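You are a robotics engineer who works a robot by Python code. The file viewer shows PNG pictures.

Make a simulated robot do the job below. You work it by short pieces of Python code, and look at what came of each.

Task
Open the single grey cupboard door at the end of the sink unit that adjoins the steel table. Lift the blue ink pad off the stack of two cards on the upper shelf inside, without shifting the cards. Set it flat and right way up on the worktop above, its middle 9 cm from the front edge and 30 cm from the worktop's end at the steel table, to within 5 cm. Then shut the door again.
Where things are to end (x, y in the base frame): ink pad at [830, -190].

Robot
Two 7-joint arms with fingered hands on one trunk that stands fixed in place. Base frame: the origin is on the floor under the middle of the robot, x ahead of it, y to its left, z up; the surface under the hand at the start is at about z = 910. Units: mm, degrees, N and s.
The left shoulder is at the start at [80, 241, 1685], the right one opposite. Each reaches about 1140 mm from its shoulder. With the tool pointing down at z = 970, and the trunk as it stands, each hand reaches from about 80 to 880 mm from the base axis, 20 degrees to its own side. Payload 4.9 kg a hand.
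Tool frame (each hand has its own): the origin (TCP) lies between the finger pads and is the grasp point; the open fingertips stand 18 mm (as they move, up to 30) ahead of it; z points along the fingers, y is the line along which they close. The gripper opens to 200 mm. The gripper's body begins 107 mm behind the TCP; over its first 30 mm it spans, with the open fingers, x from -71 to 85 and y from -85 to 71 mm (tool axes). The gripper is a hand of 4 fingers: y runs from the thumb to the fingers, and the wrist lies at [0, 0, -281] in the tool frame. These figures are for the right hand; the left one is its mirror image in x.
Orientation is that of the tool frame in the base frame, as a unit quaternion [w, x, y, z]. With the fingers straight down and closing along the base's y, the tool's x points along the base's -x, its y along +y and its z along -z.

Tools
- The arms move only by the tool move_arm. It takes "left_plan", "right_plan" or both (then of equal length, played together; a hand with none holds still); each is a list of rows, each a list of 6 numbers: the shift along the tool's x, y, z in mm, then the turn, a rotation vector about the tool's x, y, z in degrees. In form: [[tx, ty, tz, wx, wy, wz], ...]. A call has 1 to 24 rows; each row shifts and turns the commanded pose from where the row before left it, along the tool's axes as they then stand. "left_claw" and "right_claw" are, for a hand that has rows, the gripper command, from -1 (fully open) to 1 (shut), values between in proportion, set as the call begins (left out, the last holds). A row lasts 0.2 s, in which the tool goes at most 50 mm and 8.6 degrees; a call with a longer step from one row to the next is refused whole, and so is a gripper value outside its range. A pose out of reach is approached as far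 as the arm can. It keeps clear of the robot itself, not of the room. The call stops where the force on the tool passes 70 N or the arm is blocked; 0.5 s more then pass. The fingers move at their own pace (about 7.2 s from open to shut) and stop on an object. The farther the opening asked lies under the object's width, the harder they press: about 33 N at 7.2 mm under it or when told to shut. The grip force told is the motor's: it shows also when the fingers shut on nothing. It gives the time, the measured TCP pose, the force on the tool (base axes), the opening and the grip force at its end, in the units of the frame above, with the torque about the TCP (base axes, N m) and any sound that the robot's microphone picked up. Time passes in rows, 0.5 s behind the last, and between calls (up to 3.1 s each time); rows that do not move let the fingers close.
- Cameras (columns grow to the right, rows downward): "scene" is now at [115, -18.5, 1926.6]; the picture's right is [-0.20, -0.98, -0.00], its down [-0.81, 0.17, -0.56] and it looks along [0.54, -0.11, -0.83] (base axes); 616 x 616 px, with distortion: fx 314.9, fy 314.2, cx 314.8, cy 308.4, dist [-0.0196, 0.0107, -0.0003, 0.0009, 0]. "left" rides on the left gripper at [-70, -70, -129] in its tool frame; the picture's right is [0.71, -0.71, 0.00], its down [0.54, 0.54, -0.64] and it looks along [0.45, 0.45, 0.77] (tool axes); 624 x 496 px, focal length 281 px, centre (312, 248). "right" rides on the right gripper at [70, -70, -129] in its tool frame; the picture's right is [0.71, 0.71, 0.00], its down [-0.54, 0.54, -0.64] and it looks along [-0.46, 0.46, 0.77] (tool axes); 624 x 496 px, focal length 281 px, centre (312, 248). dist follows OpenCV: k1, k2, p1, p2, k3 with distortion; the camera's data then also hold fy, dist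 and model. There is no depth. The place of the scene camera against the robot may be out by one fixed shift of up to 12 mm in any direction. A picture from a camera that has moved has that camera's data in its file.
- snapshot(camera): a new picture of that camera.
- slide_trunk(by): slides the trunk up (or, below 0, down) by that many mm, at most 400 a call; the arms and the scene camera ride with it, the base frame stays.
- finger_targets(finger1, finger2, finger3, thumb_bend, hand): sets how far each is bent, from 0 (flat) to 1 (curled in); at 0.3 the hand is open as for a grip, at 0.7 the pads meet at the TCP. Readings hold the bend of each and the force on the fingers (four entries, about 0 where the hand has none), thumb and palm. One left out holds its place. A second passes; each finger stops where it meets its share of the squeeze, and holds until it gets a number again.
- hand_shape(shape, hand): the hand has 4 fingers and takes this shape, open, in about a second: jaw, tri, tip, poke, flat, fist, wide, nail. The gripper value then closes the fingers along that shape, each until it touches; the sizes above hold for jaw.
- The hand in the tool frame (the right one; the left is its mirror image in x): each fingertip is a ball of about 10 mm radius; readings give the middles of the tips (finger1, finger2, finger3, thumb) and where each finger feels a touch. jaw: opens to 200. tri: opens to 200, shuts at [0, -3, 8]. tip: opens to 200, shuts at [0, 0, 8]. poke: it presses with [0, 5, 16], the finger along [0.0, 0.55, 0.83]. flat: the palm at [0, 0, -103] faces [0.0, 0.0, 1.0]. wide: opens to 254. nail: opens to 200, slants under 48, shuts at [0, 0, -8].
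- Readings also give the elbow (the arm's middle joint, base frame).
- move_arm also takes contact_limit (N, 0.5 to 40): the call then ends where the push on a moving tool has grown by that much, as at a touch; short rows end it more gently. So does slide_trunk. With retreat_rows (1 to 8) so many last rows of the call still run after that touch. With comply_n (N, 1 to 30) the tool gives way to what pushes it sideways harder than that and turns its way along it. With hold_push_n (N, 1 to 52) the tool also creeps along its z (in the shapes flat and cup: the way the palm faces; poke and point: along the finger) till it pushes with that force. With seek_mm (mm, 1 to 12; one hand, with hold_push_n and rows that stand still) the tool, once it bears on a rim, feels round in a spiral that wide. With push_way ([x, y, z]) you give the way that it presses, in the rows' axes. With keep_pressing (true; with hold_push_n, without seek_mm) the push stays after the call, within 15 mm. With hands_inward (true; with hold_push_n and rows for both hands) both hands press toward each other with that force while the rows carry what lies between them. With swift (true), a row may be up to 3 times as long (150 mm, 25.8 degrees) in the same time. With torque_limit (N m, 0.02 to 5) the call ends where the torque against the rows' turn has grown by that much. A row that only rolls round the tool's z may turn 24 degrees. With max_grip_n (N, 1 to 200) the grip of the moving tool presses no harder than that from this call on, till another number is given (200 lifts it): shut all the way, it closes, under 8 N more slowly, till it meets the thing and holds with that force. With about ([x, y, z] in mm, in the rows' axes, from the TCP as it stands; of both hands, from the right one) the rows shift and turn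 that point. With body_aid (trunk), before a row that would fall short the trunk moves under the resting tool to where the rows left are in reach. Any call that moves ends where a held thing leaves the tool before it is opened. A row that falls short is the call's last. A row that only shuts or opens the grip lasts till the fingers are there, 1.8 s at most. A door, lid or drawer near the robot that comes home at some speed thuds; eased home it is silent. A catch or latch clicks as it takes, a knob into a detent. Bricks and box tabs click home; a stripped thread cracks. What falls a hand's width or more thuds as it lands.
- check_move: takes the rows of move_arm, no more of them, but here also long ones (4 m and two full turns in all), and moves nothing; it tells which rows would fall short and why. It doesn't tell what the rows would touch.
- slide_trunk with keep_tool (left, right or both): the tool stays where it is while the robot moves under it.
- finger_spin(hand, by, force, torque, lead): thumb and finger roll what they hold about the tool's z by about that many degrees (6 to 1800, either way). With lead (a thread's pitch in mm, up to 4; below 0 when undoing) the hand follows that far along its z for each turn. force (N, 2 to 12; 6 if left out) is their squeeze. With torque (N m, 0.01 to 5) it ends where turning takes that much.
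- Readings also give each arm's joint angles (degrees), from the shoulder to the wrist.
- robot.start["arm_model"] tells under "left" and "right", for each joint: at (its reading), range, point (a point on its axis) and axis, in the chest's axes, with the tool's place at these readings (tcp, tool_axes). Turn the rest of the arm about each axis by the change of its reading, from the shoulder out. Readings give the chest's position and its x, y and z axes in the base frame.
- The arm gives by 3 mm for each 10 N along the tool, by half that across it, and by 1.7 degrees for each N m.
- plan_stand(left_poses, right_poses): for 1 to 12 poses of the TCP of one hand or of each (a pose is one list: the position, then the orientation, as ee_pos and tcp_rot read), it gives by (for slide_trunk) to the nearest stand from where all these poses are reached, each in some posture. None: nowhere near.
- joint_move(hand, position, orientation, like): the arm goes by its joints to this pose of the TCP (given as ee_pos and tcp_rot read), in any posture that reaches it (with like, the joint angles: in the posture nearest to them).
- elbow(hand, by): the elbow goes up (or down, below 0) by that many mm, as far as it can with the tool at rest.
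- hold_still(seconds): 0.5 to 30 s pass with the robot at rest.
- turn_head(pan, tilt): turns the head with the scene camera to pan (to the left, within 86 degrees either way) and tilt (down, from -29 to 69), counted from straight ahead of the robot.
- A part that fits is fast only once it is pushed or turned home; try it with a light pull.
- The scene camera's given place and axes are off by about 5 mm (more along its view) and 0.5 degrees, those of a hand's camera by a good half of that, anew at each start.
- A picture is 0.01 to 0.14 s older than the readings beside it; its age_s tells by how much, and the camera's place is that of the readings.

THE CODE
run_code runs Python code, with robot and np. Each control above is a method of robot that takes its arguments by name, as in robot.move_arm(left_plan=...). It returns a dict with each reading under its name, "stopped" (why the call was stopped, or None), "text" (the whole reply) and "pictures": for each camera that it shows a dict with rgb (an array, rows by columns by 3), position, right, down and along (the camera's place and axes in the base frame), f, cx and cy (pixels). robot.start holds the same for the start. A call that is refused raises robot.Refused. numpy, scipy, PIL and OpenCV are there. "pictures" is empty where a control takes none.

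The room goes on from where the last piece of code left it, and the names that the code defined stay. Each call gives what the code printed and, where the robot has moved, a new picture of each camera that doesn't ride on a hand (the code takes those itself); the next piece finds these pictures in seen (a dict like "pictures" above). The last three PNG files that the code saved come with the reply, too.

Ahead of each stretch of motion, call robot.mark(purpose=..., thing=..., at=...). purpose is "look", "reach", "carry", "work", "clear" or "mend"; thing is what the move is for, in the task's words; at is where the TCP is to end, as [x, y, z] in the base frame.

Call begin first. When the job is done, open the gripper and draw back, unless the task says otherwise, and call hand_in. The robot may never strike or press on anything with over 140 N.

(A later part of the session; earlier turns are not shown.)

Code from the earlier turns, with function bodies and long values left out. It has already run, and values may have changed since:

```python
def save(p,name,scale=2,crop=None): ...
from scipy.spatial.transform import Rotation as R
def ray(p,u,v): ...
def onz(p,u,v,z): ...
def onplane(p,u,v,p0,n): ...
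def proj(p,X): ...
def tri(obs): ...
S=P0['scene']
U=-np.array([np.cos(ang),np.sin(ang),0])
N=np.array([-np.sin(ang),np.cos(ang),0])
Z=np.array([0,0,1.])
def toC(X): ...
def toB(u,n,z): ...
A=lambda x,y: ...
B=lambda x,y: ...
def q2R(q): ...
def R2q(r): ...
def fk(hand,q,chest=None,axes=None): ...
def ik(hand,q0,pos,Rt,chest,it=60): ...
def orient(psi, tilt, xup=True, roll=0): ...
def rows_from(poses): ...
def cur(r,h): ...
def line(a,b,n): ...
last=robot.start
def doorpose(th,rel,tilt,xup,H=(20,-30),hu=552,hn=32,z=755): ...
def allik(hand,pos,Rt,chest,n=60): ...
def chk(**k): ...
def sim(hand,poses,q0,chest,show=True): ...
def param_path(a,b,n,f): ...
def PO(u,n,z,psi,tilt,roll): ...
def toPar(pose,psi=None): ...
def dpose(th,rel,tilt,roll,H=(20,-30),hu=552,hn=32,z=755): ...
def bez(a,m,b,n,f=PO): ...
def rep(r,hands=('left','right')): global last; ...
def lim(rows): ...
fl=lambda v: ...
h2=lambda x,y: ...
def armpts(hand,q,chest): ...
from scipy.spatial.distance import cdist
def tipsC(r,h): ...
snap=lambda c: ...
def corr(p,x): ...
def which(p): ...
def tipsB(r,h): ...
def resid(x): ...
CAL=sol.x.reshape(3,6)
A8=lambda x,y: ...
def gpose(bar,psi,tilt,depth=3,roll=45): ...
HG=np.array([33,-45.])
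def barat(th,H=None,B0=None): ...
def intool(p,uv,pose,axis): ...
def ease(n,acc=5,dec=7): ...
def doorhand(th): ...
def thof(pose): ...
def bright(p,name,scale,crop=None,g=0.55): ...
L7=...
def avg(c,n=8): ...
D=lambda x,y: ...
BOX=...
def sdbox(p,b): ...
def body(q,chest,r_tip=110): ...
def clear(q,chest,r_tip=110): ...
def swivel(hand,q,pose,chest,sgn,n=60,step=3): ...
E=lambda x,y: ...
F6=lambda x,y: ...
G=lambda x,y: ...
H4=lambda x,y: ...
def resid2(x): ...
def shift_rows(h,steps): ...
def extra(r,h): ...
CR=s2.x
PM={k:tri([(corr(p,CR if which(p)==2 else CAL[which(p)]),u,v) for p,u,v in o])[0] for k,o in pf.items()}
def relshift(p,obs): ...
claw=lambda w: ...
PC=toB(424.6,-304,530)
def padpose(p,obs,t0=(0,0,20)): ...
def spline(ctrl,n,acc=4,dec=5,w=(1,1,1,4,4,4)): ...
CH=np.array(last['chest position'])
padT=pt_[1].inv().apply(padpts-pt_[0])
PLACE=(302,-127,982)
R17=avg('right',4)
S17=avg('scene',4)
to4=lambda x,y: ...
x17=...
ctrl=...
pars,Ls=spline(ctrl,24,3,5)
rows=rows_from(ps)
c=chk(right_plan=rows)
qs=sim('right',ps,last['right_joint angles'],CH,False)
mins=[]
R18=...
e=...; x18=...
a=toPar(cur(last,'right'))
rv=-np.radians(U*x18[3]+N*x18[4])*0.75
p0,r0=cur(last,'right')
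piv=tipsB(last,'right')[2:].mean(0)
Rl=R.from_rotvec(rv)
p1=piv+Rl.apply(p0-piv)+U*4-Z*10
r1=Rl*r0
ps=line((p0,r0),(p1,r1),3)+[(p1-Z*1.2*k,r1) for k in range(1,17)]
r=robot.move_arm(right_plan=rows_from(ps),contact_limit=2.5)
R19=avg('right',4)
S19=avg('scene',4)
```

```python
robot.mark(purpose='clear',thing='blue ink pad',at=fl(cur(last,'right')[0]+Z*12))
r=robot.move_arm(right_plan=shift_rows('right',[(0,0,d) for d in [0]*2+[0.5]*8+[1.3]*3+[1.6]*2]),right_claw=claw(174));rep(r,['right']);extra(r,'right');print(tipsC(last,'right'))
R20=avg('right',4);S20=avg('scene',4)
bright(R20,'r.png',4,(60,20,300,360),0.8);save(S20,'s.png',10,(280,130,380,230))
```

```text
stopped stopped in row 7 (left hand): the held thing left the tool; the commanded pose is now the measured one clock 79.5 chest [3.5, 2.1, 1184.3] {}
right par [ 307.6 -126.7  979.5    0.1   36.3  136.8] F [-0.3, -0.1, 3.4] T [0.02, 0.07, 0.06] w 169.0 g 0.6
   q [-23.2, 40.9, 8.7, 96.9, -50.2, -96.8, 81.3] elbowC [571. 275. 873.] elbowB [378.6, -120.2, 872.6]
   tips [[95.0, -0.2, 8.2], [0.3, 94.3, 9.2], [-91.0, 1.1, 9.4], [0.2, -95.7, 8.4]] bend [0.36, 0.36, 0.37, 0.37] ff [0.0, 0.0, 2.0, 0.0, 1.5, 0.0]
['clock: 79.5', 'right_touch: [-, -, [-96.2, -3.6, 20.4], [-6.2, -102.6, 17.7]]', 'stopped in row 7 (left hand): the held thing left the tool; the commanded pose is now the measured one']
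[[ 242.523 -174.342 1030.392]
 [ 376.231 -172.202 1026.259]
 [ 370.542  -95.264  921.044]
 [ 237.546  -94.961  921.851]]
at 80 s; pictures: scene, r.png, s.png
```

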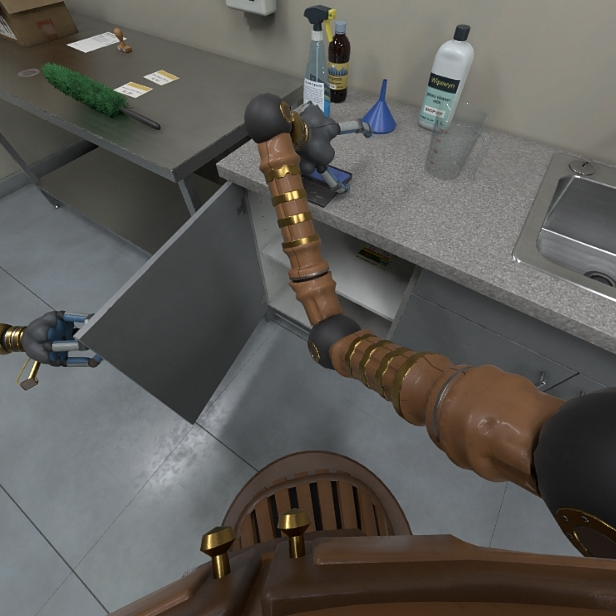

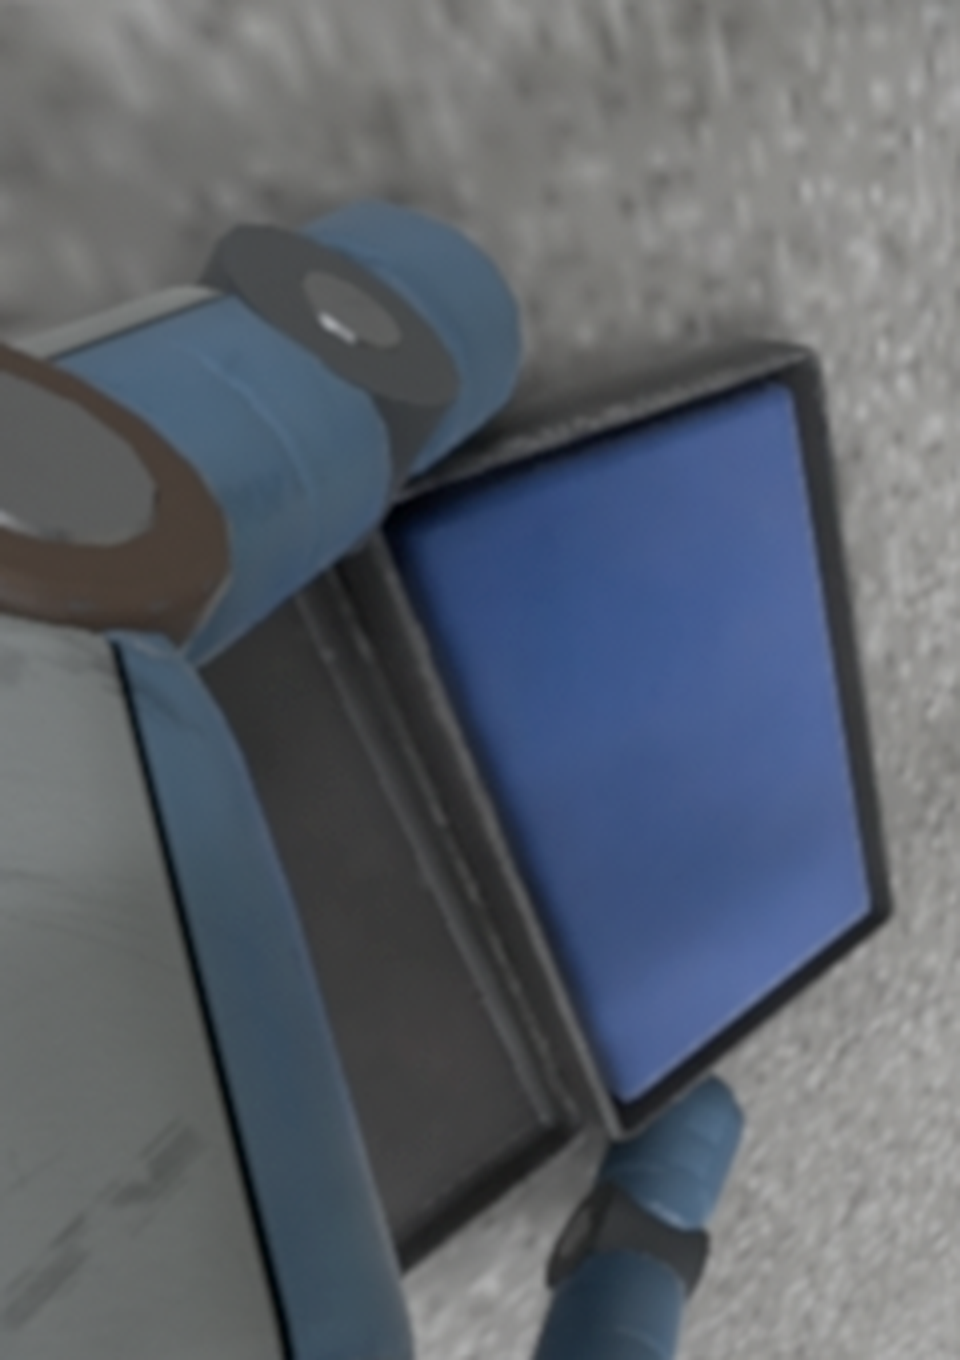

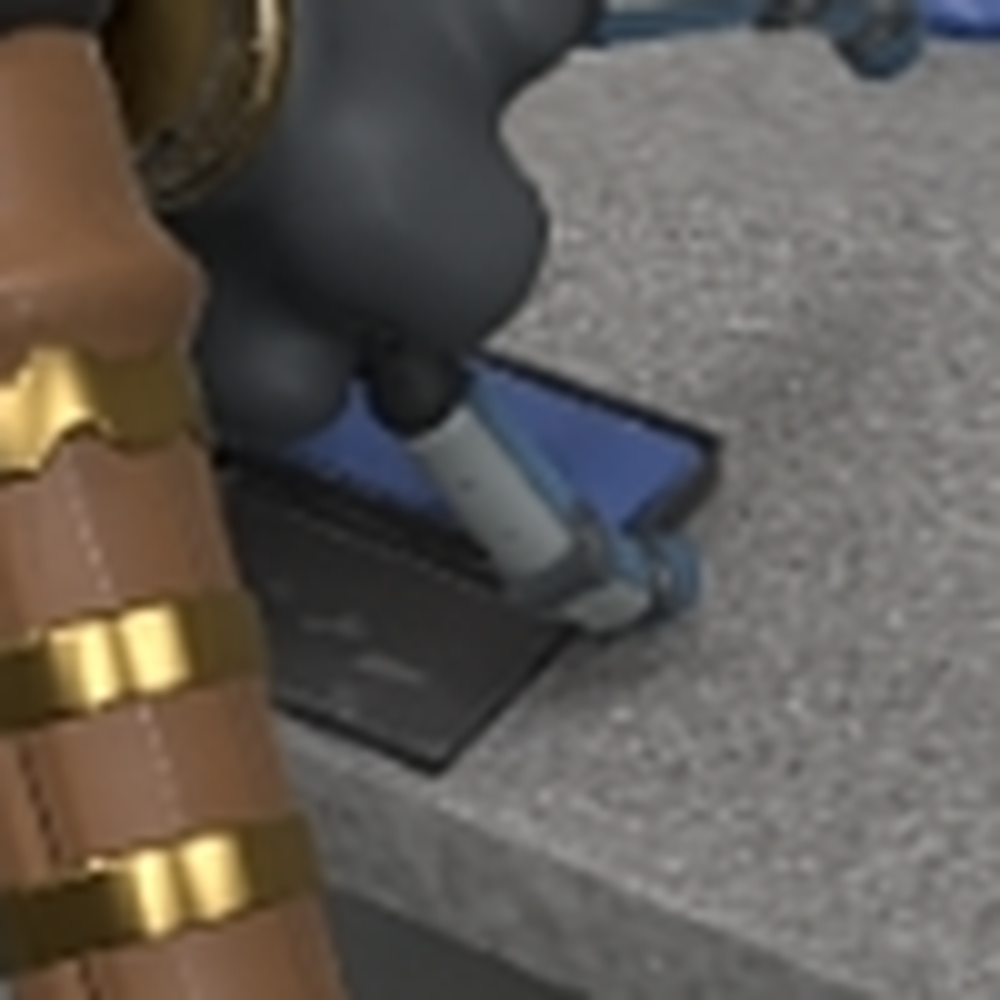

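```python
rep(last,['left']);L21=snap('left');save(L21,'l.png',1.5)
a=toPar(cur(last,'right'));CH=np.array(last['chest position'])
thL,dr=thof(cur(last,'left'));print(thL,dr)
lps=[doorhand(thL*(1-t)) for t in np.linspace(0,1,13)];lps[0]=cur(last,'left')
qls=sim('left',[doorhand(thL*(1-t)) for t in np.linspace(0,1,41)],last['left_joint angles'],CH,False);print(qls[-1],toC(fk('left',qls[-1],CH)[2][3]))
for b in [(560,-110,1090,0,36,135),(600,-110,1090,0,30,135),(600,-110,1090,-15,30,135),(640,-100,1085,-10,30,135),(640,-100,1085,0,25,110),(560,-110,1090,-20,30,110)]:
    pars,Ls=spline([a,a+[-1,0,50,0,0,0],a+[0,10,110,0,0,0],b],12,3,3)
    ps=[PO(*x) for x in pars];ps[0]=cur(last,'right')
    qs=sim('right',ps,last['right_joint angles'],CH,False);q=qs[-1]
    pts,rad,nm=body(q,CH)
    dd=np.hypot(np.maximum(np.linalg.norm(pts[:,:2]-HG,axis=1)-600,0),np.maximum(pts[:,2]-865,0))-rad
    dl=min(cdist(armpts('left',x,CH),armpts('right',q,CH)).min() for x in qls)
    print(b,q.round(0),toC(fk('right',q,CH)[2][3]).round(0),'door',dd.min().round(0),'left',dl.round(0),clear(q,CH)['worktop'],chk(right_plan=rows_from(ps)+[[0]*6]*12,left_plan=[[0]*6]*12+rows_from(lps))[:200])
```

```text
stopped stopped in row 7 (left hand): the held thing left the tool; the commanded pose is now the measured one clock 79.5 chest [3.5, 2.1, 1184.3] {}
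left par [ 83.2 499.7 741.2  50.8  11.6  45.3] F [0.1, -1.4, 0.3] T [-0.02, 0.0, -0.03] w 12.0 g 31.3
   q [-101.6, -50.6, 93.9, 68.6, 127.4, -100.2, -58.7] elbowC [211. 895. 906.] elbowB [191.7, 571.7, 905.8]
   tips [[-2.9, 0.4, 4.0], [7.9, 8.0, 6.0], [9.8, -5.2, 5.8], [0.5, -12.2, 3.9]] bend [0.73, 0.71, 0.71, 0.67] ff [0.0, 0.0, 0.1, 0.0, 0.0, 0.0]
80.06323148345103 -1.1042107627667974
[-47.426   2.774  -1.892 101.069   0.076 -25.834  44.92 ] [526.875 682.191 739.913]
(560, -110, 1090, 0, 36, 135) [ -13.   38.   13.  132.  -47. -113.   48.] [609. 234. 860.] door -23.0 left 82.0 (102, 'finger') left hand would fall short: row 21, 22, 23, 24 (row 21: the arm would meet the other arm; short by 24.0 mm and 1.0 degrees; the last pose is in reach with the trunk moved by 50.0 mm; with body_aid the
(600, -110, 1090, 0, 30, 135) [ -11.   33.   13.  138.  -45. -109.   47.] [641. 244. 833.] door -1.0 left 88.0 (98, 'finger') left hand would fall short: row 21, 22, 23, 24 (row 21: the arm would meet the other arm; short by 11.0 mm and 1.0 degrees; the last pose is in reach with the trunk moved by 50.0 mm; with body_aid the
(600, -110, 1090, -15, 30, 135) [  -8.   32.   19.  143.  -26. -111.   37.] [656. 231. 829.] door 13.0 left 100.0 (98, 'finger') left hand would fall short: row 22, 23, 24 (row 22: the arm would meet the other arm; short by 27.0 mm and 2.0 degrees; the last pose is in reach with the trunk moved by 50.0 mm; with body_aid the rob
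(640, -100, 1085, -10, 30, 135) [  -7.   31.   19.  147.  -29. -112.   37.] [667. 234. 822.] door 24.0 left 108.0 (93, 'finger') left hand would fall short: row 22, 23, 24 (row 22: the arm would meet the other arm; short by 14.0 mm and 1.0 degrees; the last pose is in reach with the trunk moved by 50.0 mm; with body_aid the rob
(640, -100, 1085, 0, 25, 110) [  -6.   26.    9.  145.  -41. -106.   23.] [688. 251. 803.] door 33.0 left 124.0 (67, 'finger') left hand would fall short: row 22, 23, 24 (row 22: the arm would meet the other arm; short by 5.0 mm and 0.0 degrees; the last pose is in reach with the trunk moved by 50.0 mm; with body_aid the robo
(560, -110, 1090, -20, 30, 110) [  -5.   32.   13.  141.  -21. -111.   16.] [664. 223. 829.] door 13.0 left 108.0 (76, 'finger') left hand would fall short: row 22, 23, 24 (row 22: the arm would meet the other arm; short by 9.0 mm and 1.0 degrees; the last pose is in reach with the trunk moved by 50.0 mm; with body_aid the robo
at 80 s; pictures: scene, l.png
```

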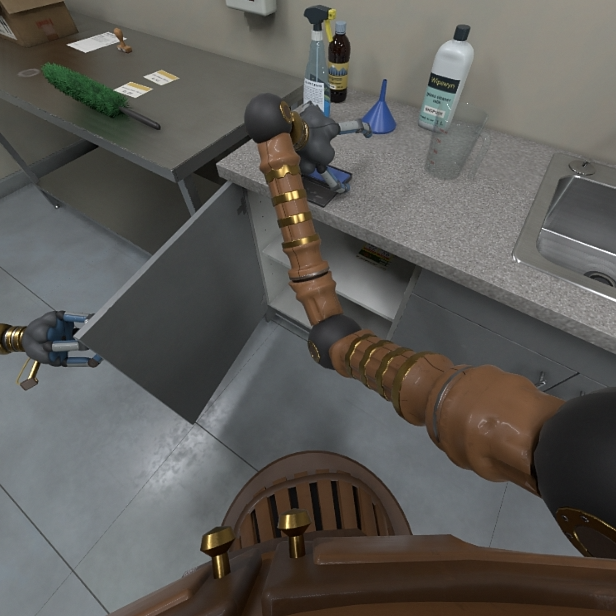

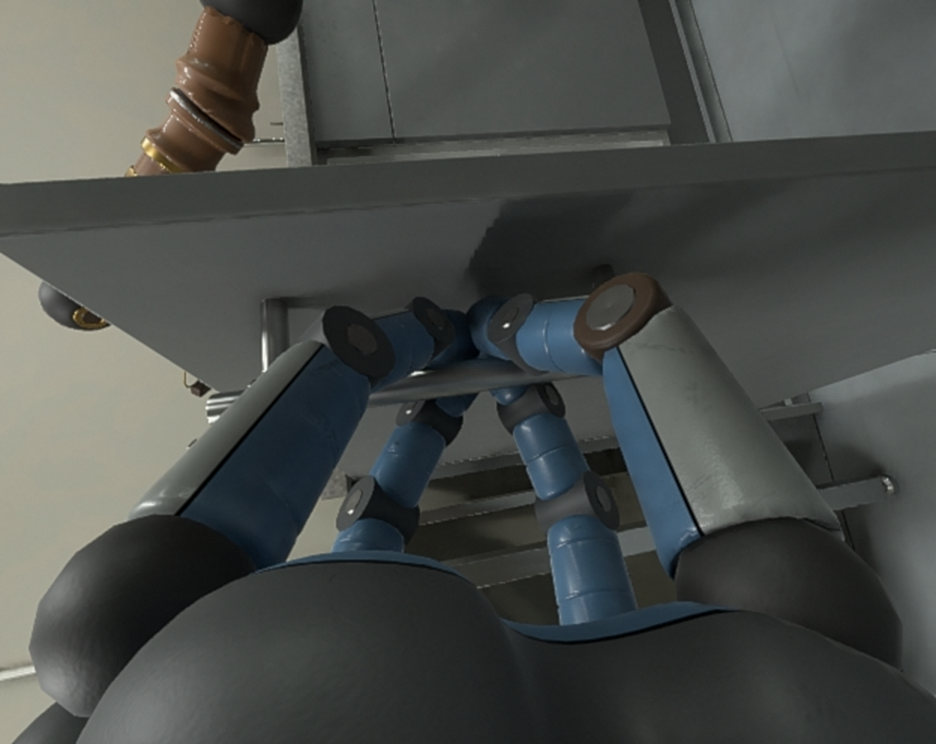

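```python
LP=np.vstack([armpts('left',x,CH) for x in qls[20:]])
def parkpath(b,n=18):
    b=np.array(b,float);m=(a+b)/2;m[1]=max(-105,m[1]);m[2]=1085
    pars,Ls=spline([a,a+[-1,0,45,0,0,0],a+[5,5,100,0,0,0],m,b],n,4,4)
    ps=[PO(*x) for x in pars];ps[0]=cur(last,'right');return ps,Ls
for b in [(800,-170,1080,0,20,135),(850,-180,1080,0,20,135),(850,-180,1080,-10,20,110),(800,-170,1080,-15,20,100),(780,-170,1080,-20,25,90),(900,-190,1080,10,20,120),(820,-190,1080,-20,30,90)]:
    ps,Ls=parkpath(b,12)
    qs=sim('right',ps,last['right_joint angles'],CH,False);q=qs[-1]
    pts,rad,nm=body(q,CH)
    dd=np.hypot(np.maximum(np.linalg.norm(pts[:,:2]-HG,axis=1)-600,0),np.maximum(pts[:,2]-865,0))-rad
    jug=min((sdbox(body(x,CH)[0],([480,-400,910],[670,-260,1090]))-body(x,CH)[1]).min() for x in qs)
    print(b,int(Ls),q.round(0),toC(fk('right',q,CH)[2][3]).round(0),'door',dd.min().round(0),'left',cdist(LP,armpts('right',q,CH)).min().round(0),'jug',int(jug),[clear(x,CH)['worktop'][0] for x in qs[3::3]],chk(right_plan=rows_from(ps)+[[0]*6]*12,left_plan=[[0]*6]*12+rows_from(lps))[:200])
```

```text
(800, -170, 1080, 0, 20, 135) 561 [-13.  31.  50. 146. -19. -92.  25.] [668. 243. 817.] door 37.0 left 109.0 jug 73 [63, 88, 86, 83] left hand would fall short: row 24 (row 24: the arm would meet the other arm; short by 42.0 mm and 3.0 degrees; the last pose is in reach with the trunk moved by 50.0 mm; with body_aid the robot looks
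(850, -180, 1080, 0, 20, 135) 611 [  3.  27.  42. 147.  -8. -96.  28.] [735. 216. 800.] door 89.0 left 171.0 jug 78 [65, 88, 86, 84] right hand would fall short: row 9, 10, 11, 12, 13, 14, 15, 16, 17, 18, 19, 20, 21, 22, 23, 24 (row 9: joint 4 at its end (1 is at the shoulder); short by 32.0 mm and 1.0 degrees; the last pose is in 
(850, -180, 1080, -10, 20, 110) 622 [   9.   28.   45.  146.    7. -101.   -2.] [752. 197. 805.] door 98.0 left 187.0 jug 77 [67, 78, 65, 60] right hand would fall short: row 8, 9, 10, 11, 12, 13, 14, 15, 16, 17, 18, 19, 20, 21, 22, 23, 24 (row 8: joint 4 at its end (1 is at the shoulder); short by 18.0 mm and 1.0 degrees; the last pose is 
(800, -170, 1080, -15, 20, 100) 585 [ -11.   41.   64.  146.    1. -104.  -29.] [634. 201. 860.] door -10.0 left 103.0 jug 86 [66, 74, 61, 55] right hand would fall short: row 9, 10, 11, 12, 13, 14, 15, 16, 17, 18, 19, 20, 21, 22, 23, 24 (row 9: joint 4 at its end (1 is at the shoulder); short by 55.0 mm and 6.0 degrees; the last pose is in 
(780, -170, 1080, -20, 25, 90) 580 [  19.   28.   28.  145.   12. -109.  -16.] [778. 179. 809.] door 118.0 left 212.0 jug 89 [65, 72, 60, 56] every row is in reach
(900, -190, 1080, 10, 20, 120) 665 [ 16.  24.  30. 145. -15. -94.  22.] [779. 208. 792.] door 127.0 left 213.0 jug 69 [68, 82, 72, 67] right hand would fall short: row 9, 10 (row 9: joint 4 at its end (1 is at the shoulder); short by 11.0 mm and 0.0 degrees; another posture of the arm reaches the last pose; with body_aid the robot lo
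(820, -190, 1080, -20, 30, 90) 618 [  -9.   64.   70.  140.  -19. -114.  -66.] [ 561.  131. 1005.] door 80.0 left 230.0 jug 82 [67, 74, 63, 60] every row is in reach
at 80 s; pictures: scene
```

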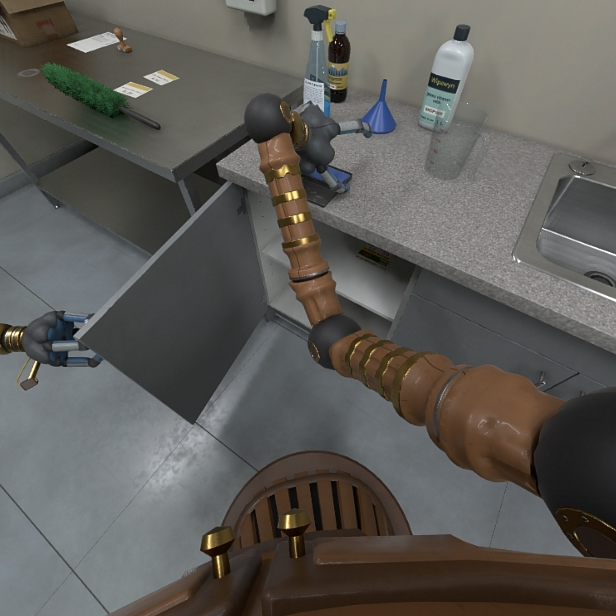

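```python
def parkpath(b,n=24):
    b=np.array(b,float)
    c=[a,a+[-1,0,45,0,0,0],a+[5,15,95,0,0,0],(400,150,1040,-15,34,125),(560,175,830,-28,38,(125+b[5])/2),b]
    pars,Ls=spline(c,n,5,3)
    ps=[PO(*x) for x in pars];ps[0]=cur(last,'right');return ps,Ls
for b in [(830,140,620,-40,45,90),(830,140,620,-40,45,45),(840,140,660,-30,45,60),(840,140,640,-20,45,45)]:
    ps,Ls=parkpath(b)
    qs=sim('right',ps,last['right_joint angles'],CH,False);q=qs[-1]
    pts,rad,nm=body(q,CH)
    dd=np.hypot(np.maximum(np.linalg.norm(pts[:,:2]-HG,axis=1)-600,0),np.maximum(pts[:,2]-865,0))-rad
    print(b,int(Ls),lim(rows_from(ps)),q.round(0),toC(fk('right',q,CH)[2][3]).round(0),'door',dd.min().round(0),'left',cdist(LP,armpts('right',q,CH)).min().round(0),[min(v[0] for v in clear(x,CH).values()) for x in qs[2::2]],chk(right_plan=rows_from(ps[::2])+[[0]*6]*12,left_plan=[[0]*6]*12+rows_from(lps))[:200])
print([toPar(p_)[:3].round(0) for p_ in ps[:8]])
```

```text
(830, 140, 620, -40, 45, 90) 933 (np.float64(44.9), np.float64(5.0)) [-17. -66.  24. 137.  16. -30.  10.] [1220.  577.  967.] door 142.0 left 294.0 [10, 58, 69, 85, 106, 104, 66, 68, 95, 106, 100, 93] left hand would fall short: row 24 (row 24: the arm would meet the other arm; short by 59.0 mm and 4.0 degrees; the last pose is in reach with the trunk moved by 50.0 mm; with body_aid the robot looks
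(830, 140, 620, -40, 45, 45) 994 (np.float64(47.4), np.float64(7.5)) [-17. -66.  24. 137.  16. -30. -35.] [1220.  577.  967.] door 113.0 left 294.0 [11, 61, 71, 88, 102, 104, 75, 89, 96, 86, 76, 72] left hand would fall short: row 24 (row 24: the arm would meet the other arm; short by 57.0 mm and 4.0 degrees; the last pose is in reach with the trunk moved by 50.0 mm; with body_aid the robot looks
(840, 140, 660, -30, 45, 60) 949 (np.float64(45.4), np.float64(6.5)) [-10. -66.  22. 144.   6. -37. -10.] [1196.  619.  967.] door 128.0 left 289.0 [10, 59, 69, 86, 103, 109, 74, 77, 102, 96, 88, 82] left hand would fall short: row 24 (row 24: the arm would meet the other arm; short by 57.0 mm and 4.0 degrees; the last pose is in reach with the trunk moved by 50.0 mm; with body_aid the robot looks
(840, 140, 640, -20, 45, 45) 984 (np.float64(46.9), np.float64(7.4)) [-17. -65.  16. 142. -18. -43.   4.] [1214.  580.  959.] door 120.0 left 296.0 [11, 60, 71, 88, 102, 105, 76, 83, 112, 99, 89, 85] left hand would fall short: row 24 (row 24: the arm would meet the other arm; short by 57.0 mm and 4.0 degrees; the last pose is in reach with the trunk moved by 50.0 mm; with body_aid the robot looks
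[array([ 308., -127.,  980.]), array([ 307., -127.,  985.]), array([ 307., -126., 1001.]), array([ 309., -120., 1026.]), array([ 317.,  -97., 1049.]), array([ 331.,  -57., 1058.]), array([ 347.,  -13., 1056.]), array([ 366.,   29., 1046.])]
at 80 s; pictures: scene
```

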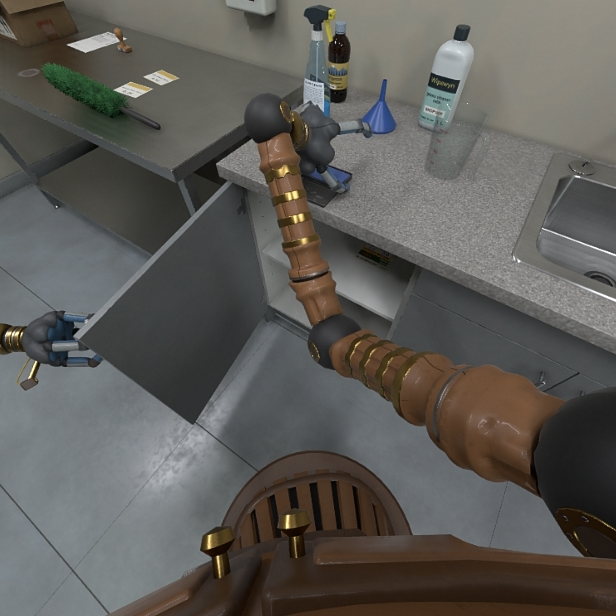

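```python
print('tap',toC(tri([(corr(L7,CAL[1]),*h2(305,122)),(corr(S,CAL[0]),*h2(1180,585))])[0]),toC(onz(corr(S,CAL[0]),*h2(1090,600),912)))
def parkpath(b,n=18):
    b=np.array(b,float);m=(a+b)/2;m[0]=b[0]-170;m[1]=-110;m[2]=1080
    pars,Ls=spline([a,a+[-1,0,45,0,0,0],a+[5,5,100,0,0,0],m,b],n,5,4)
    ps=[PO(*x) for x in pars];ps[0]=cur(last,'right');return ps,Ls
for b in [(900,-180,1075,25,25,110),(900,-180,1075,20,30,100),(880,-180,1075,10,30,100),(850,-190,1075,0,30,100),(850,-190,1075,0,36,90),(920,-180,1070,20,25,90),(830,-200,1070,-10,30,90)]:
    ps,Ls=parkpath(b,12)
    qs=sim('right',parkpath(b,60)[0],last['right_joint angles'],CH,False)[::5];q=qs[-1]
    pts,rad,nm=body(q,CH)
    dd=np.hypot(np.maximum(np.linalg.norm(pts[:,:2]-HG,axis=1)-600,0),np.maximum(pts[:,2]-865,0))-rad
    jug=min((sdbox(body(x,CH)[0],([480,-400,910],[670,-260,1090]))-body(x,CH)[1]).min() for x in qs)
    print(b,int(Ls),q.round(0),max(x[3] for x in qs).round(0),toC(fk('right',q,CH)[2][3]).round(0),'door',dd.min().round(0),'left',cdist(LP,armpts('right',q,CH)).min().round(0),'jug',int(jug),[clear(x,CH)['worktop'][0] for x in qs[3::3]],chk(right_plan=rows_from(ps)+[[0]*6]*12,left_plan=[[0]*6]*12+rows_from(lps))[:160])
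```

```text
tap [1096.172 -402.95  1138.998] [1064.766 -549.341  912.   ]
(900, -180, 1075, 25, 25, 110) 672 [ 12.  27.  23. 141. -38. -99.  20.] 143.0 [750. 195. 807.] door 93.0 left 185.0 jug 60 [74, 78, 69, 57] left hand would fall short: row 23, 24 (row 23: the arm would meet the other arm; short by 19.0 mm and 1.0 degrees; the last pose is in reach with the trunk mov
(900, -180, 1075, 20, 30, 100) 676 [  16.   31.   23.  141.  -32. -106.    4.] 143.0 [752. 167. 823.] door 89.0 left 189.0 jug 62 [74, 76, 67, 52] left hand would fall short: row 24 (row 24: the arm would meet the other arm; short by 28.0 mm and 2.0 degrees; the last pose is in reach with the trunk moved b
(880, -180, 1075, 10, 30, 100) 653 [  17.   31.   25.  143.  -21. -108.   -1.] 145.0 [758. 166. 822.] door 95.0 left 195.0 jug 65 [74, 76, 67, 54] left hand would fall short: row 24 (row 24: the arm would meet the other arm; short by 12.0 mm and 1.0 degrees; the last pose is in reach with the trunk moved b
(850, -190, 1075, 0, 30, 100) 626 [  18.   32.   27.  143.  -11. -110.   -4.] 145.0 [760. 161. 825.] door 96.0 left 197.0 jug 67 [74, 76, 67, 50] every row is in reach
(850, -190, 1075, 0, 36, 90) 637 [   7.   41.   39.  140.  -21. -114.  -26.] 142.0 [691. 139. 871.] door 23.0 left 155.0 jug 73 [73, 75, 67, 48] every row is in reach
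(920, -180, 1070, 20, 25, 90) 707 [  18.   26.   23.  143.  -28. -100.   -3.] 146.0 [778. 194. 800.] door 122.0 left 212.0 jug 67 [72, 71, 59, 46] left hand would fall short: row 24 (row 24: the arm would meet the other arm; short by 29.0 mm and 2.0 degrees; the last pose is in reach with the trunk moved b
(830, -200, 1070, -10, 30, 90) 624 [  21.   32.   27.  141.    2. -111.  -17.] 144.0 [775. 156. 824.] door 109.0 left 212.0 jug 74 [73, 72, 61, 41] every row is in reach
at 80 s; pictures: scene
```

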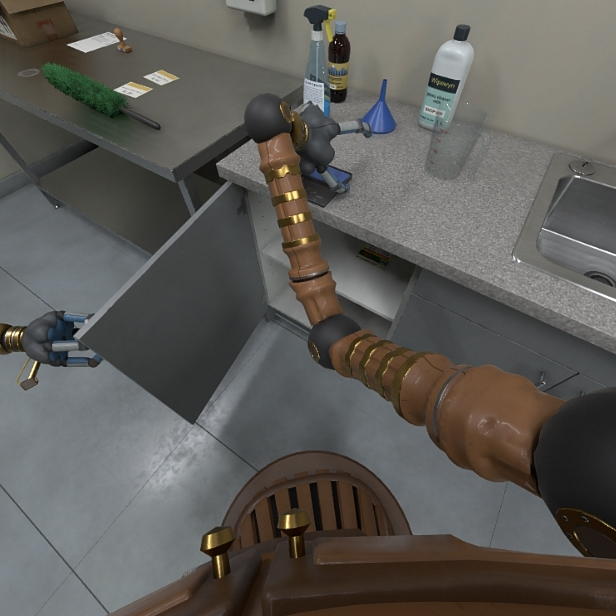

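```python
def parkdown(b,n=24):
    b=np.array(b,float)
    c=[a,a+[-1,0,45,0,0,0],a+[5,15,95,0,0,0],(400,130,1040,-10,35,128),(570,165,830,-22,38,(128+b[5])/2),b]
    pars,Ls=spline(c,n,5,3)
    ps=[PO(*x) for x in pars];ps[0]=cur(last,'right');return ps,Ls
for b in [(880,140,620,-30,45,110),(890,140,640,-25,45,120),(900,140,620,-30,45,120)]:
    ps,Ls=parkdown(b)
    qs=sim('right',ps,last['right_joint angles'],CH,False);q=qs[-1]
    print(b,int(Ls),lim(rows_from(ps)),q.round(0),max(x[3] for x in qs).round(0),toC(fk('right',q,CH)[2][3]).round(0),[min(v[0] for v in clear(x,CH).values()) for x in qs[2::2]],chk(right_plan=rows_from(ps[::2])+[[0]*6]*12,left_plan=[[0]*6]*12+rows_from(lps))[:200])
```

```text
(880, 140, 620, -30, 45, 110) 938 (np.float64(46.1), np.float64(3.6)) [ -6. -66.  24. 137.  18. -29.  27.] 147.0 [1180.  643.  967.] [10, 59, 69, 84, 108, 84, 54, 62, 92, 88, 84, 81] left hand would fall short: row 24 (row 24: the arm would meet the other arm; short by 54.0 mm and 3.0 degrees; the last pose is in reach with the trunk moved by 50.0 mm; with body_aid the robot looks
(890, 140, 640, -25, 45, 120) 929 (np.float64(46.0), np.float64(3.2)) [ -1. -66.  24. 140.  15. -33.  40.] 147.0 [1159.  668.  967.] [10, 59, 69, 84, 109, 85, 55, 63, 93, 86, 82, 79] left hand would fall short: row 24 (row 24: the arm would meet the other arm; short by 38.0 mm and 2.0 degrees; the last pose is in reach with the trunk moved by 50.0 mm; with body_aid the robot looks
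(900, 140, 620, -30, 45, 120) 950 (np.float64(47.0), np.float64(3.3)) [ -1. -66.  27. 136.  29. -30.  24.] 147.0 [1160.  665.  965.] [10, 59, 69, 85, 111, 79, 55, 68, 90, 86, 80, 78] left hand would fall short: row 24 (row 24: the arm would meet the other arm; short by 41.0 mm and 3.0 degrees; the last pose is in reach with the trunk moved by 50.0 mm; with body_aid the robot looks
at 80 s; pictures: scene
```

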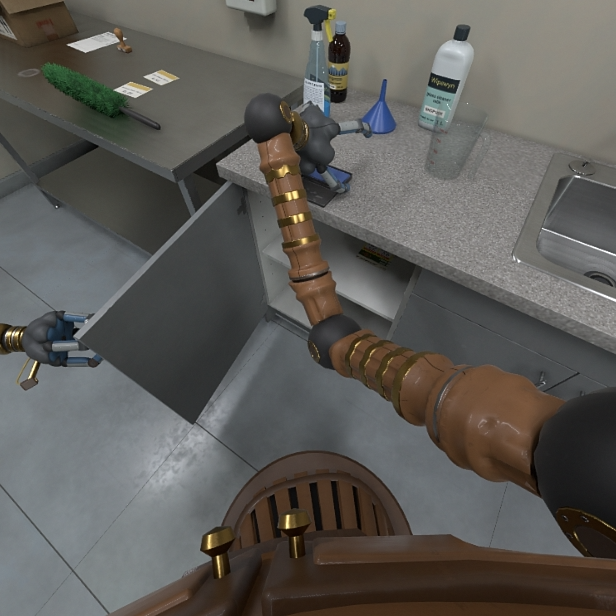

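```python
ps,Ls=parkpath((830,-200,1078,-10,30,90),20);rows=rows_from(ps);c=chk(right_plan=rows);print(lim(rows),c)
if 'every' in c:
    robot.mark(purpose='clear',thing='blue ink pad',at=fl(ps[-1][0]))
    r=robot.move_arm(right_plan=rows,right_claw=-1);rep(r);extra(r,'right')
    S22=avg('scene',4);save(S22,'s.png',2);save(S22,'s2.png',10,(270,130,380,230))
    q=last['right_joint angles'];pts,rad,nm=body(q,CH)
    print('door clearance',(np.hypot(np.maximum(np.linalg.norm(pts[:,:2]-HG,axis=1)-600,0),np.maximum(pts[:,2]-865,0))-rad).min())
```

```text
(np.float64(38.7), np.float64(4.6)) every row is in reach
stopped stopped in row 5 (left hand): the held thing left the tool; the commanded pose is now the measured one clock 80.8 chest [3.4, 1.9, 1184.2] {}
left par [ 83.1 499.9 741.5  50.8  11.6  45.3] F [0.8, 0.1, 0.6] T [-0.01, -0.03, 0.0] w 11.1 g 33.2
   q [-101.6, -50.6, 93.9, 68.6, 127.4, -100.2, -58.7] elbowC [211. 896. 903.] elbowB [190.5, 571.8, 902.6]
   tips [[-3.3, 1.1, 4.8], [7.9, 8.0, 6.0], [10.7, -5.3, 6.2], [-0.2, -13.3, 5.7]] bend [0.73, 0.71, 0.7, 0.67] ff [0.0, 0.1, 0.0, 0.0, 0.0, 0.1]
right par [ 325.3 -122.  1040.    -0.5   35.9  135.5] F [0.1, -0.3, 0.2] T [0.04, 0.01, 0.02] w 199.1 g 0.1
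   q [-22.2, 44.3, 8.1, 101.1, -50.7, -101.0, 73.6] elbowC [557. 264. 893.] elbowB [396.5, -118.5, 892.7]
   tips [[110.5, -0.1, 7.7], [-0.1, 109.8, 8.7], [-110.4, -0.2, 8.3], [-0.3, -109.8, 7.9]] bend [0.3, 0.3, 0.3, 0.29] ff [0.1, 0.1, 0.0, 0.0, 0.1, 0.0]
['clock: 80.8', 'stopped in row 5 (left hand): the held thing left the tool; the commanded pose is now the measured one']
door clearance -29.59593646456685
at 81 s; pictures: scene, s.png, s2.png
```

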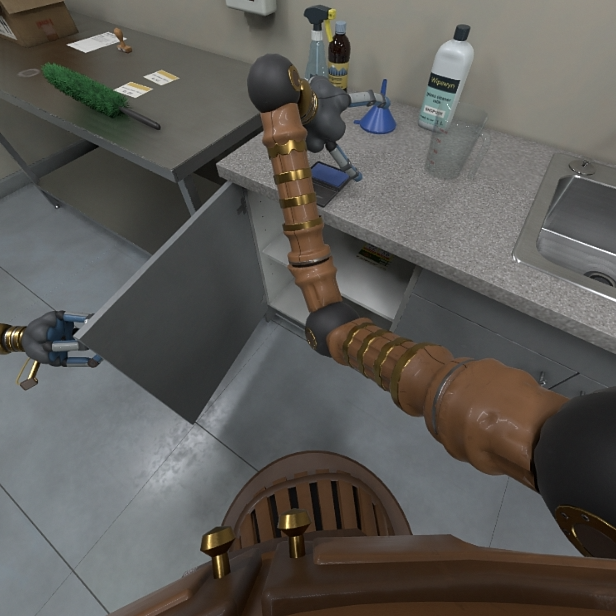

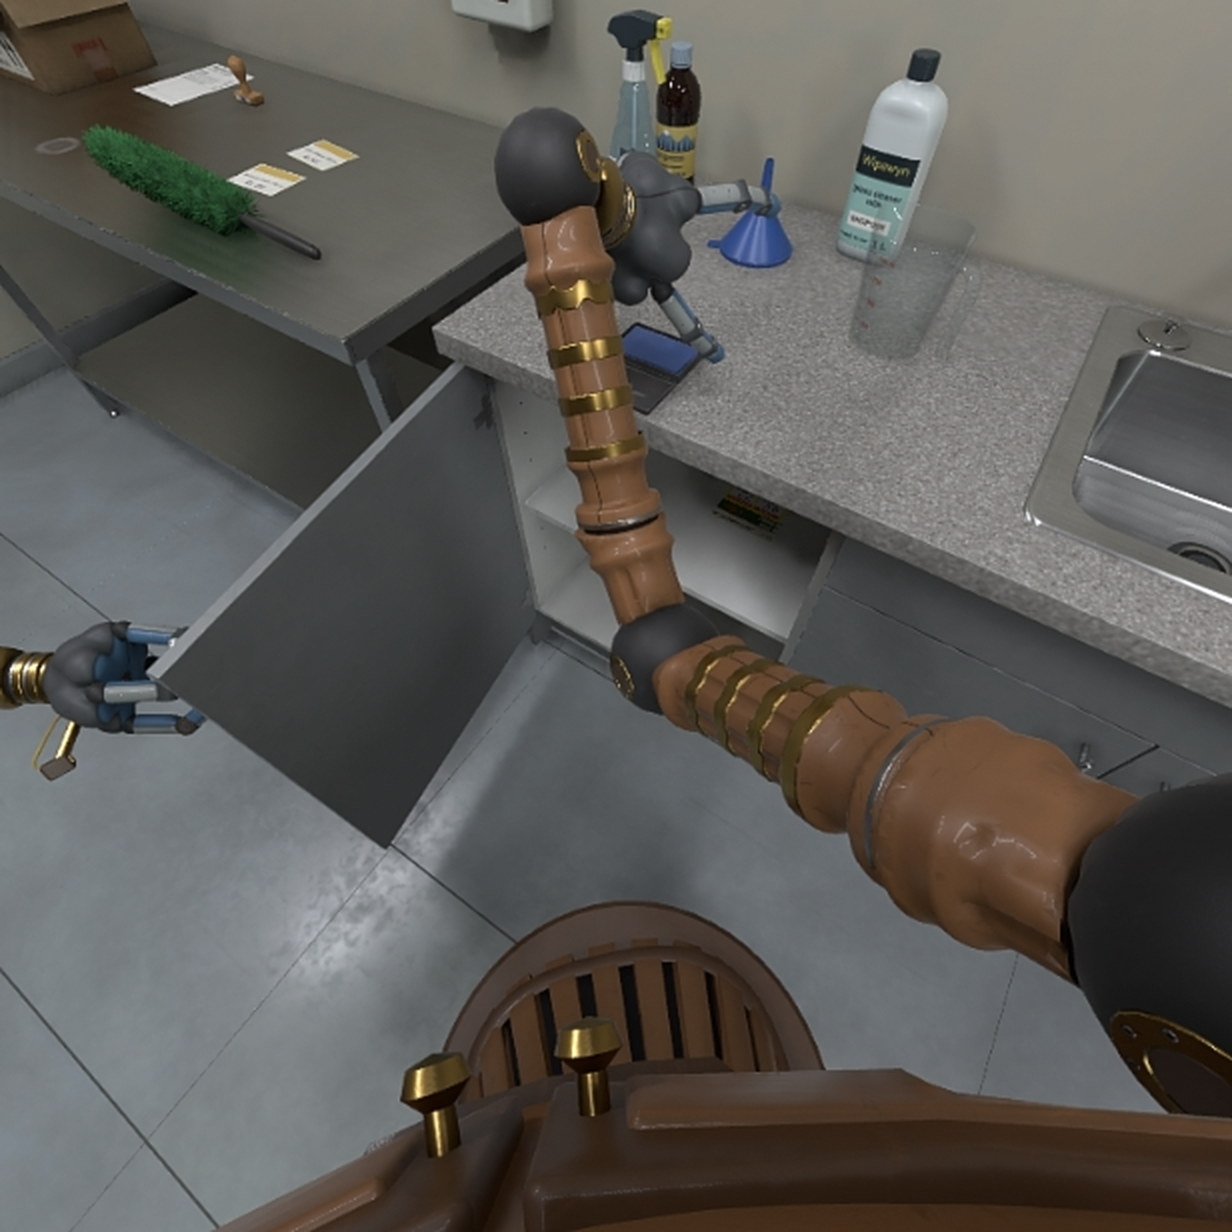

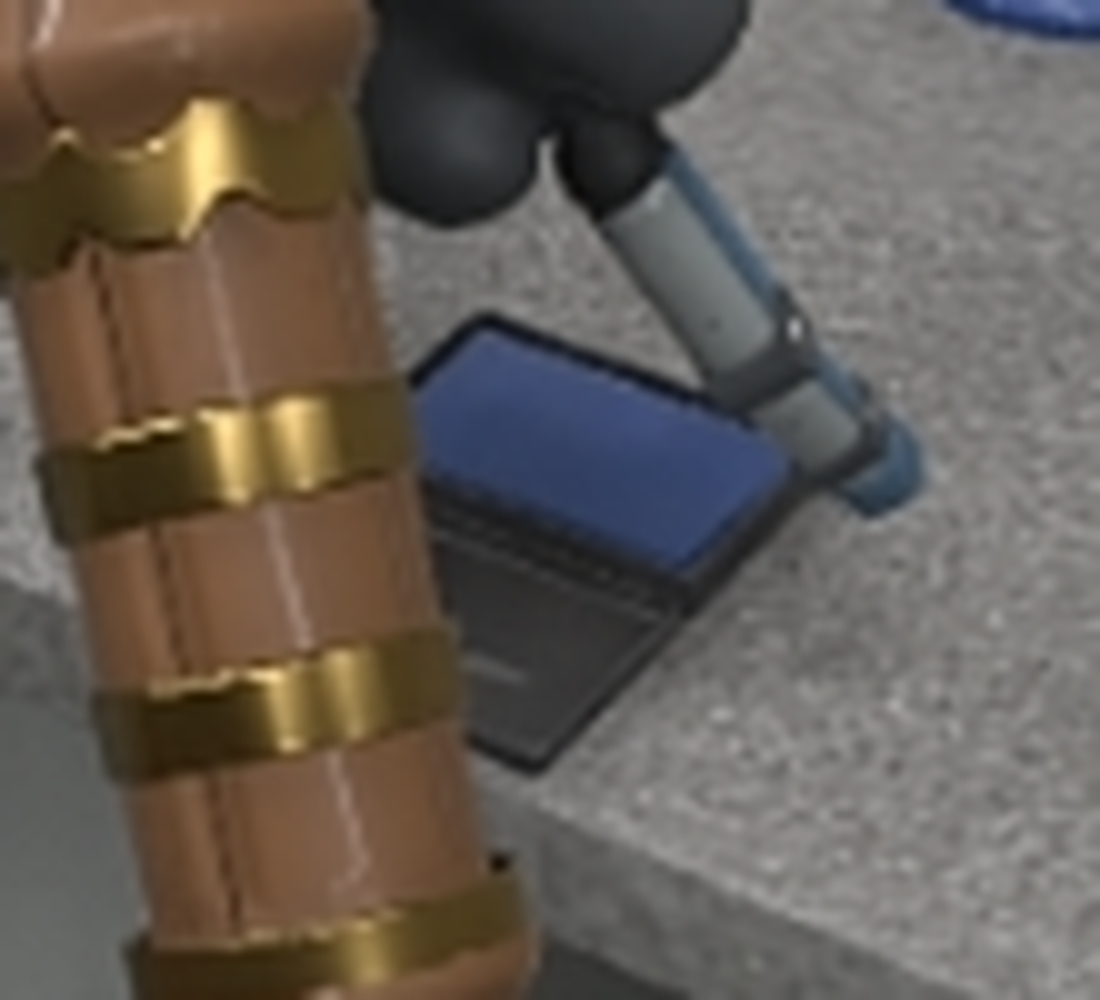

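```python
a=toPar(cur(last,'right'));b=np.array((830,-200,1078,-10,30,90.))
pars,Ls=spline([a,(400,-112,1080,-1,35,132),(660,-110,1080,-5,33,112),b],17,3,4)
ps=[PO(*x) for x in pars];ps[0]=cur(last,'right');rows=rows_from(ps);c=chk(right_plan=rows);print(lim(rows),c)
qs=sim('right',ps,last['right_joint angles'],CH,False)
print('jug',min((sdbox(body(x,CH)[0],([480,-400,910],[670,-260,1090]))-body(x,CH)[1]).min() for x in qs))
if 'every' in c:
    r=robot.move_arm(right_plan=rows,left_plan=[[0]*6]*len(rows),left_claw=claw(15));rep(r);extra(r,'left')
    S22=avg('scene',4);save(S22,'s.png',2);save(S22,'s2.png',6,(200,110,400,250));L22=snap('left');save(L22,'l.png',1.5)
    q=last['right_joint angles'];pts,rad,nm=body(q,CH)
    print('door clearance',(np.hypot(np.maximum(np.linalg.norm(pts[:,:2]-HG,axis=1)-600,0),np.maximum(pts[:,2]-865,0))-rad).min())
```

```text
(np.float64(39.2), np.float64(4.4)) every row is in reach
jug 74.51503477724282
stopped None clock 85.2 chest [3.9, 1.2, 1185.2] {}
left par [ 84.1 500.9 743.7  50.6  11.7  45.3] F [0.1, 0.2, -0.4] T [0.01, 0.0, 0.03] w 14.5 g 0.0
   q [-101.7, -50.6, 93.9, 68.6, 127.5, -100.2, -58.7] elbowC [213. 894. 905.] elbowB [190.7, 570.0, 905.4]
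   tips [[-17.1, 0.5, 7.8], [0.1, 16.3, 7.8], [16.6, -0.4, 8.5], [-0.3, -17.0, 7.9]] bend [0.67, 0.67, 0.67, 0.67] ff [0.1, 0.0, 0.1, 0.1, 0.0, 0.0]
right par [ 829.9 -201.4 1077.1  -10.    30.2   90.2] F [0.5, 0.0, 0.4] T [0.04, 0.0, -0.01] w 199.1 g 0.1
   q [20.9, 33.1, 27.9, 141.3, 1.4, -112.9, -17.0] elbowC [773. 145. 828.] elbowB [329.0, -355.2, 828.0]
   tips [[110.5, -0.1, 7.7], [-0.1, 109.8, 8.7], [-110.4, -0.2, 8.3], [-0.3, -109.8, 7.9]] bend [0.3, 0.3, 0.3, 0.29] ff [0.0, 0.1, 0.1, 0.1, 0.0, 0.0]
['clock: 85.2']
door clearance 103.45121669643436
at 85 s; pictures: scene, s.png, s2.png, l.png
```

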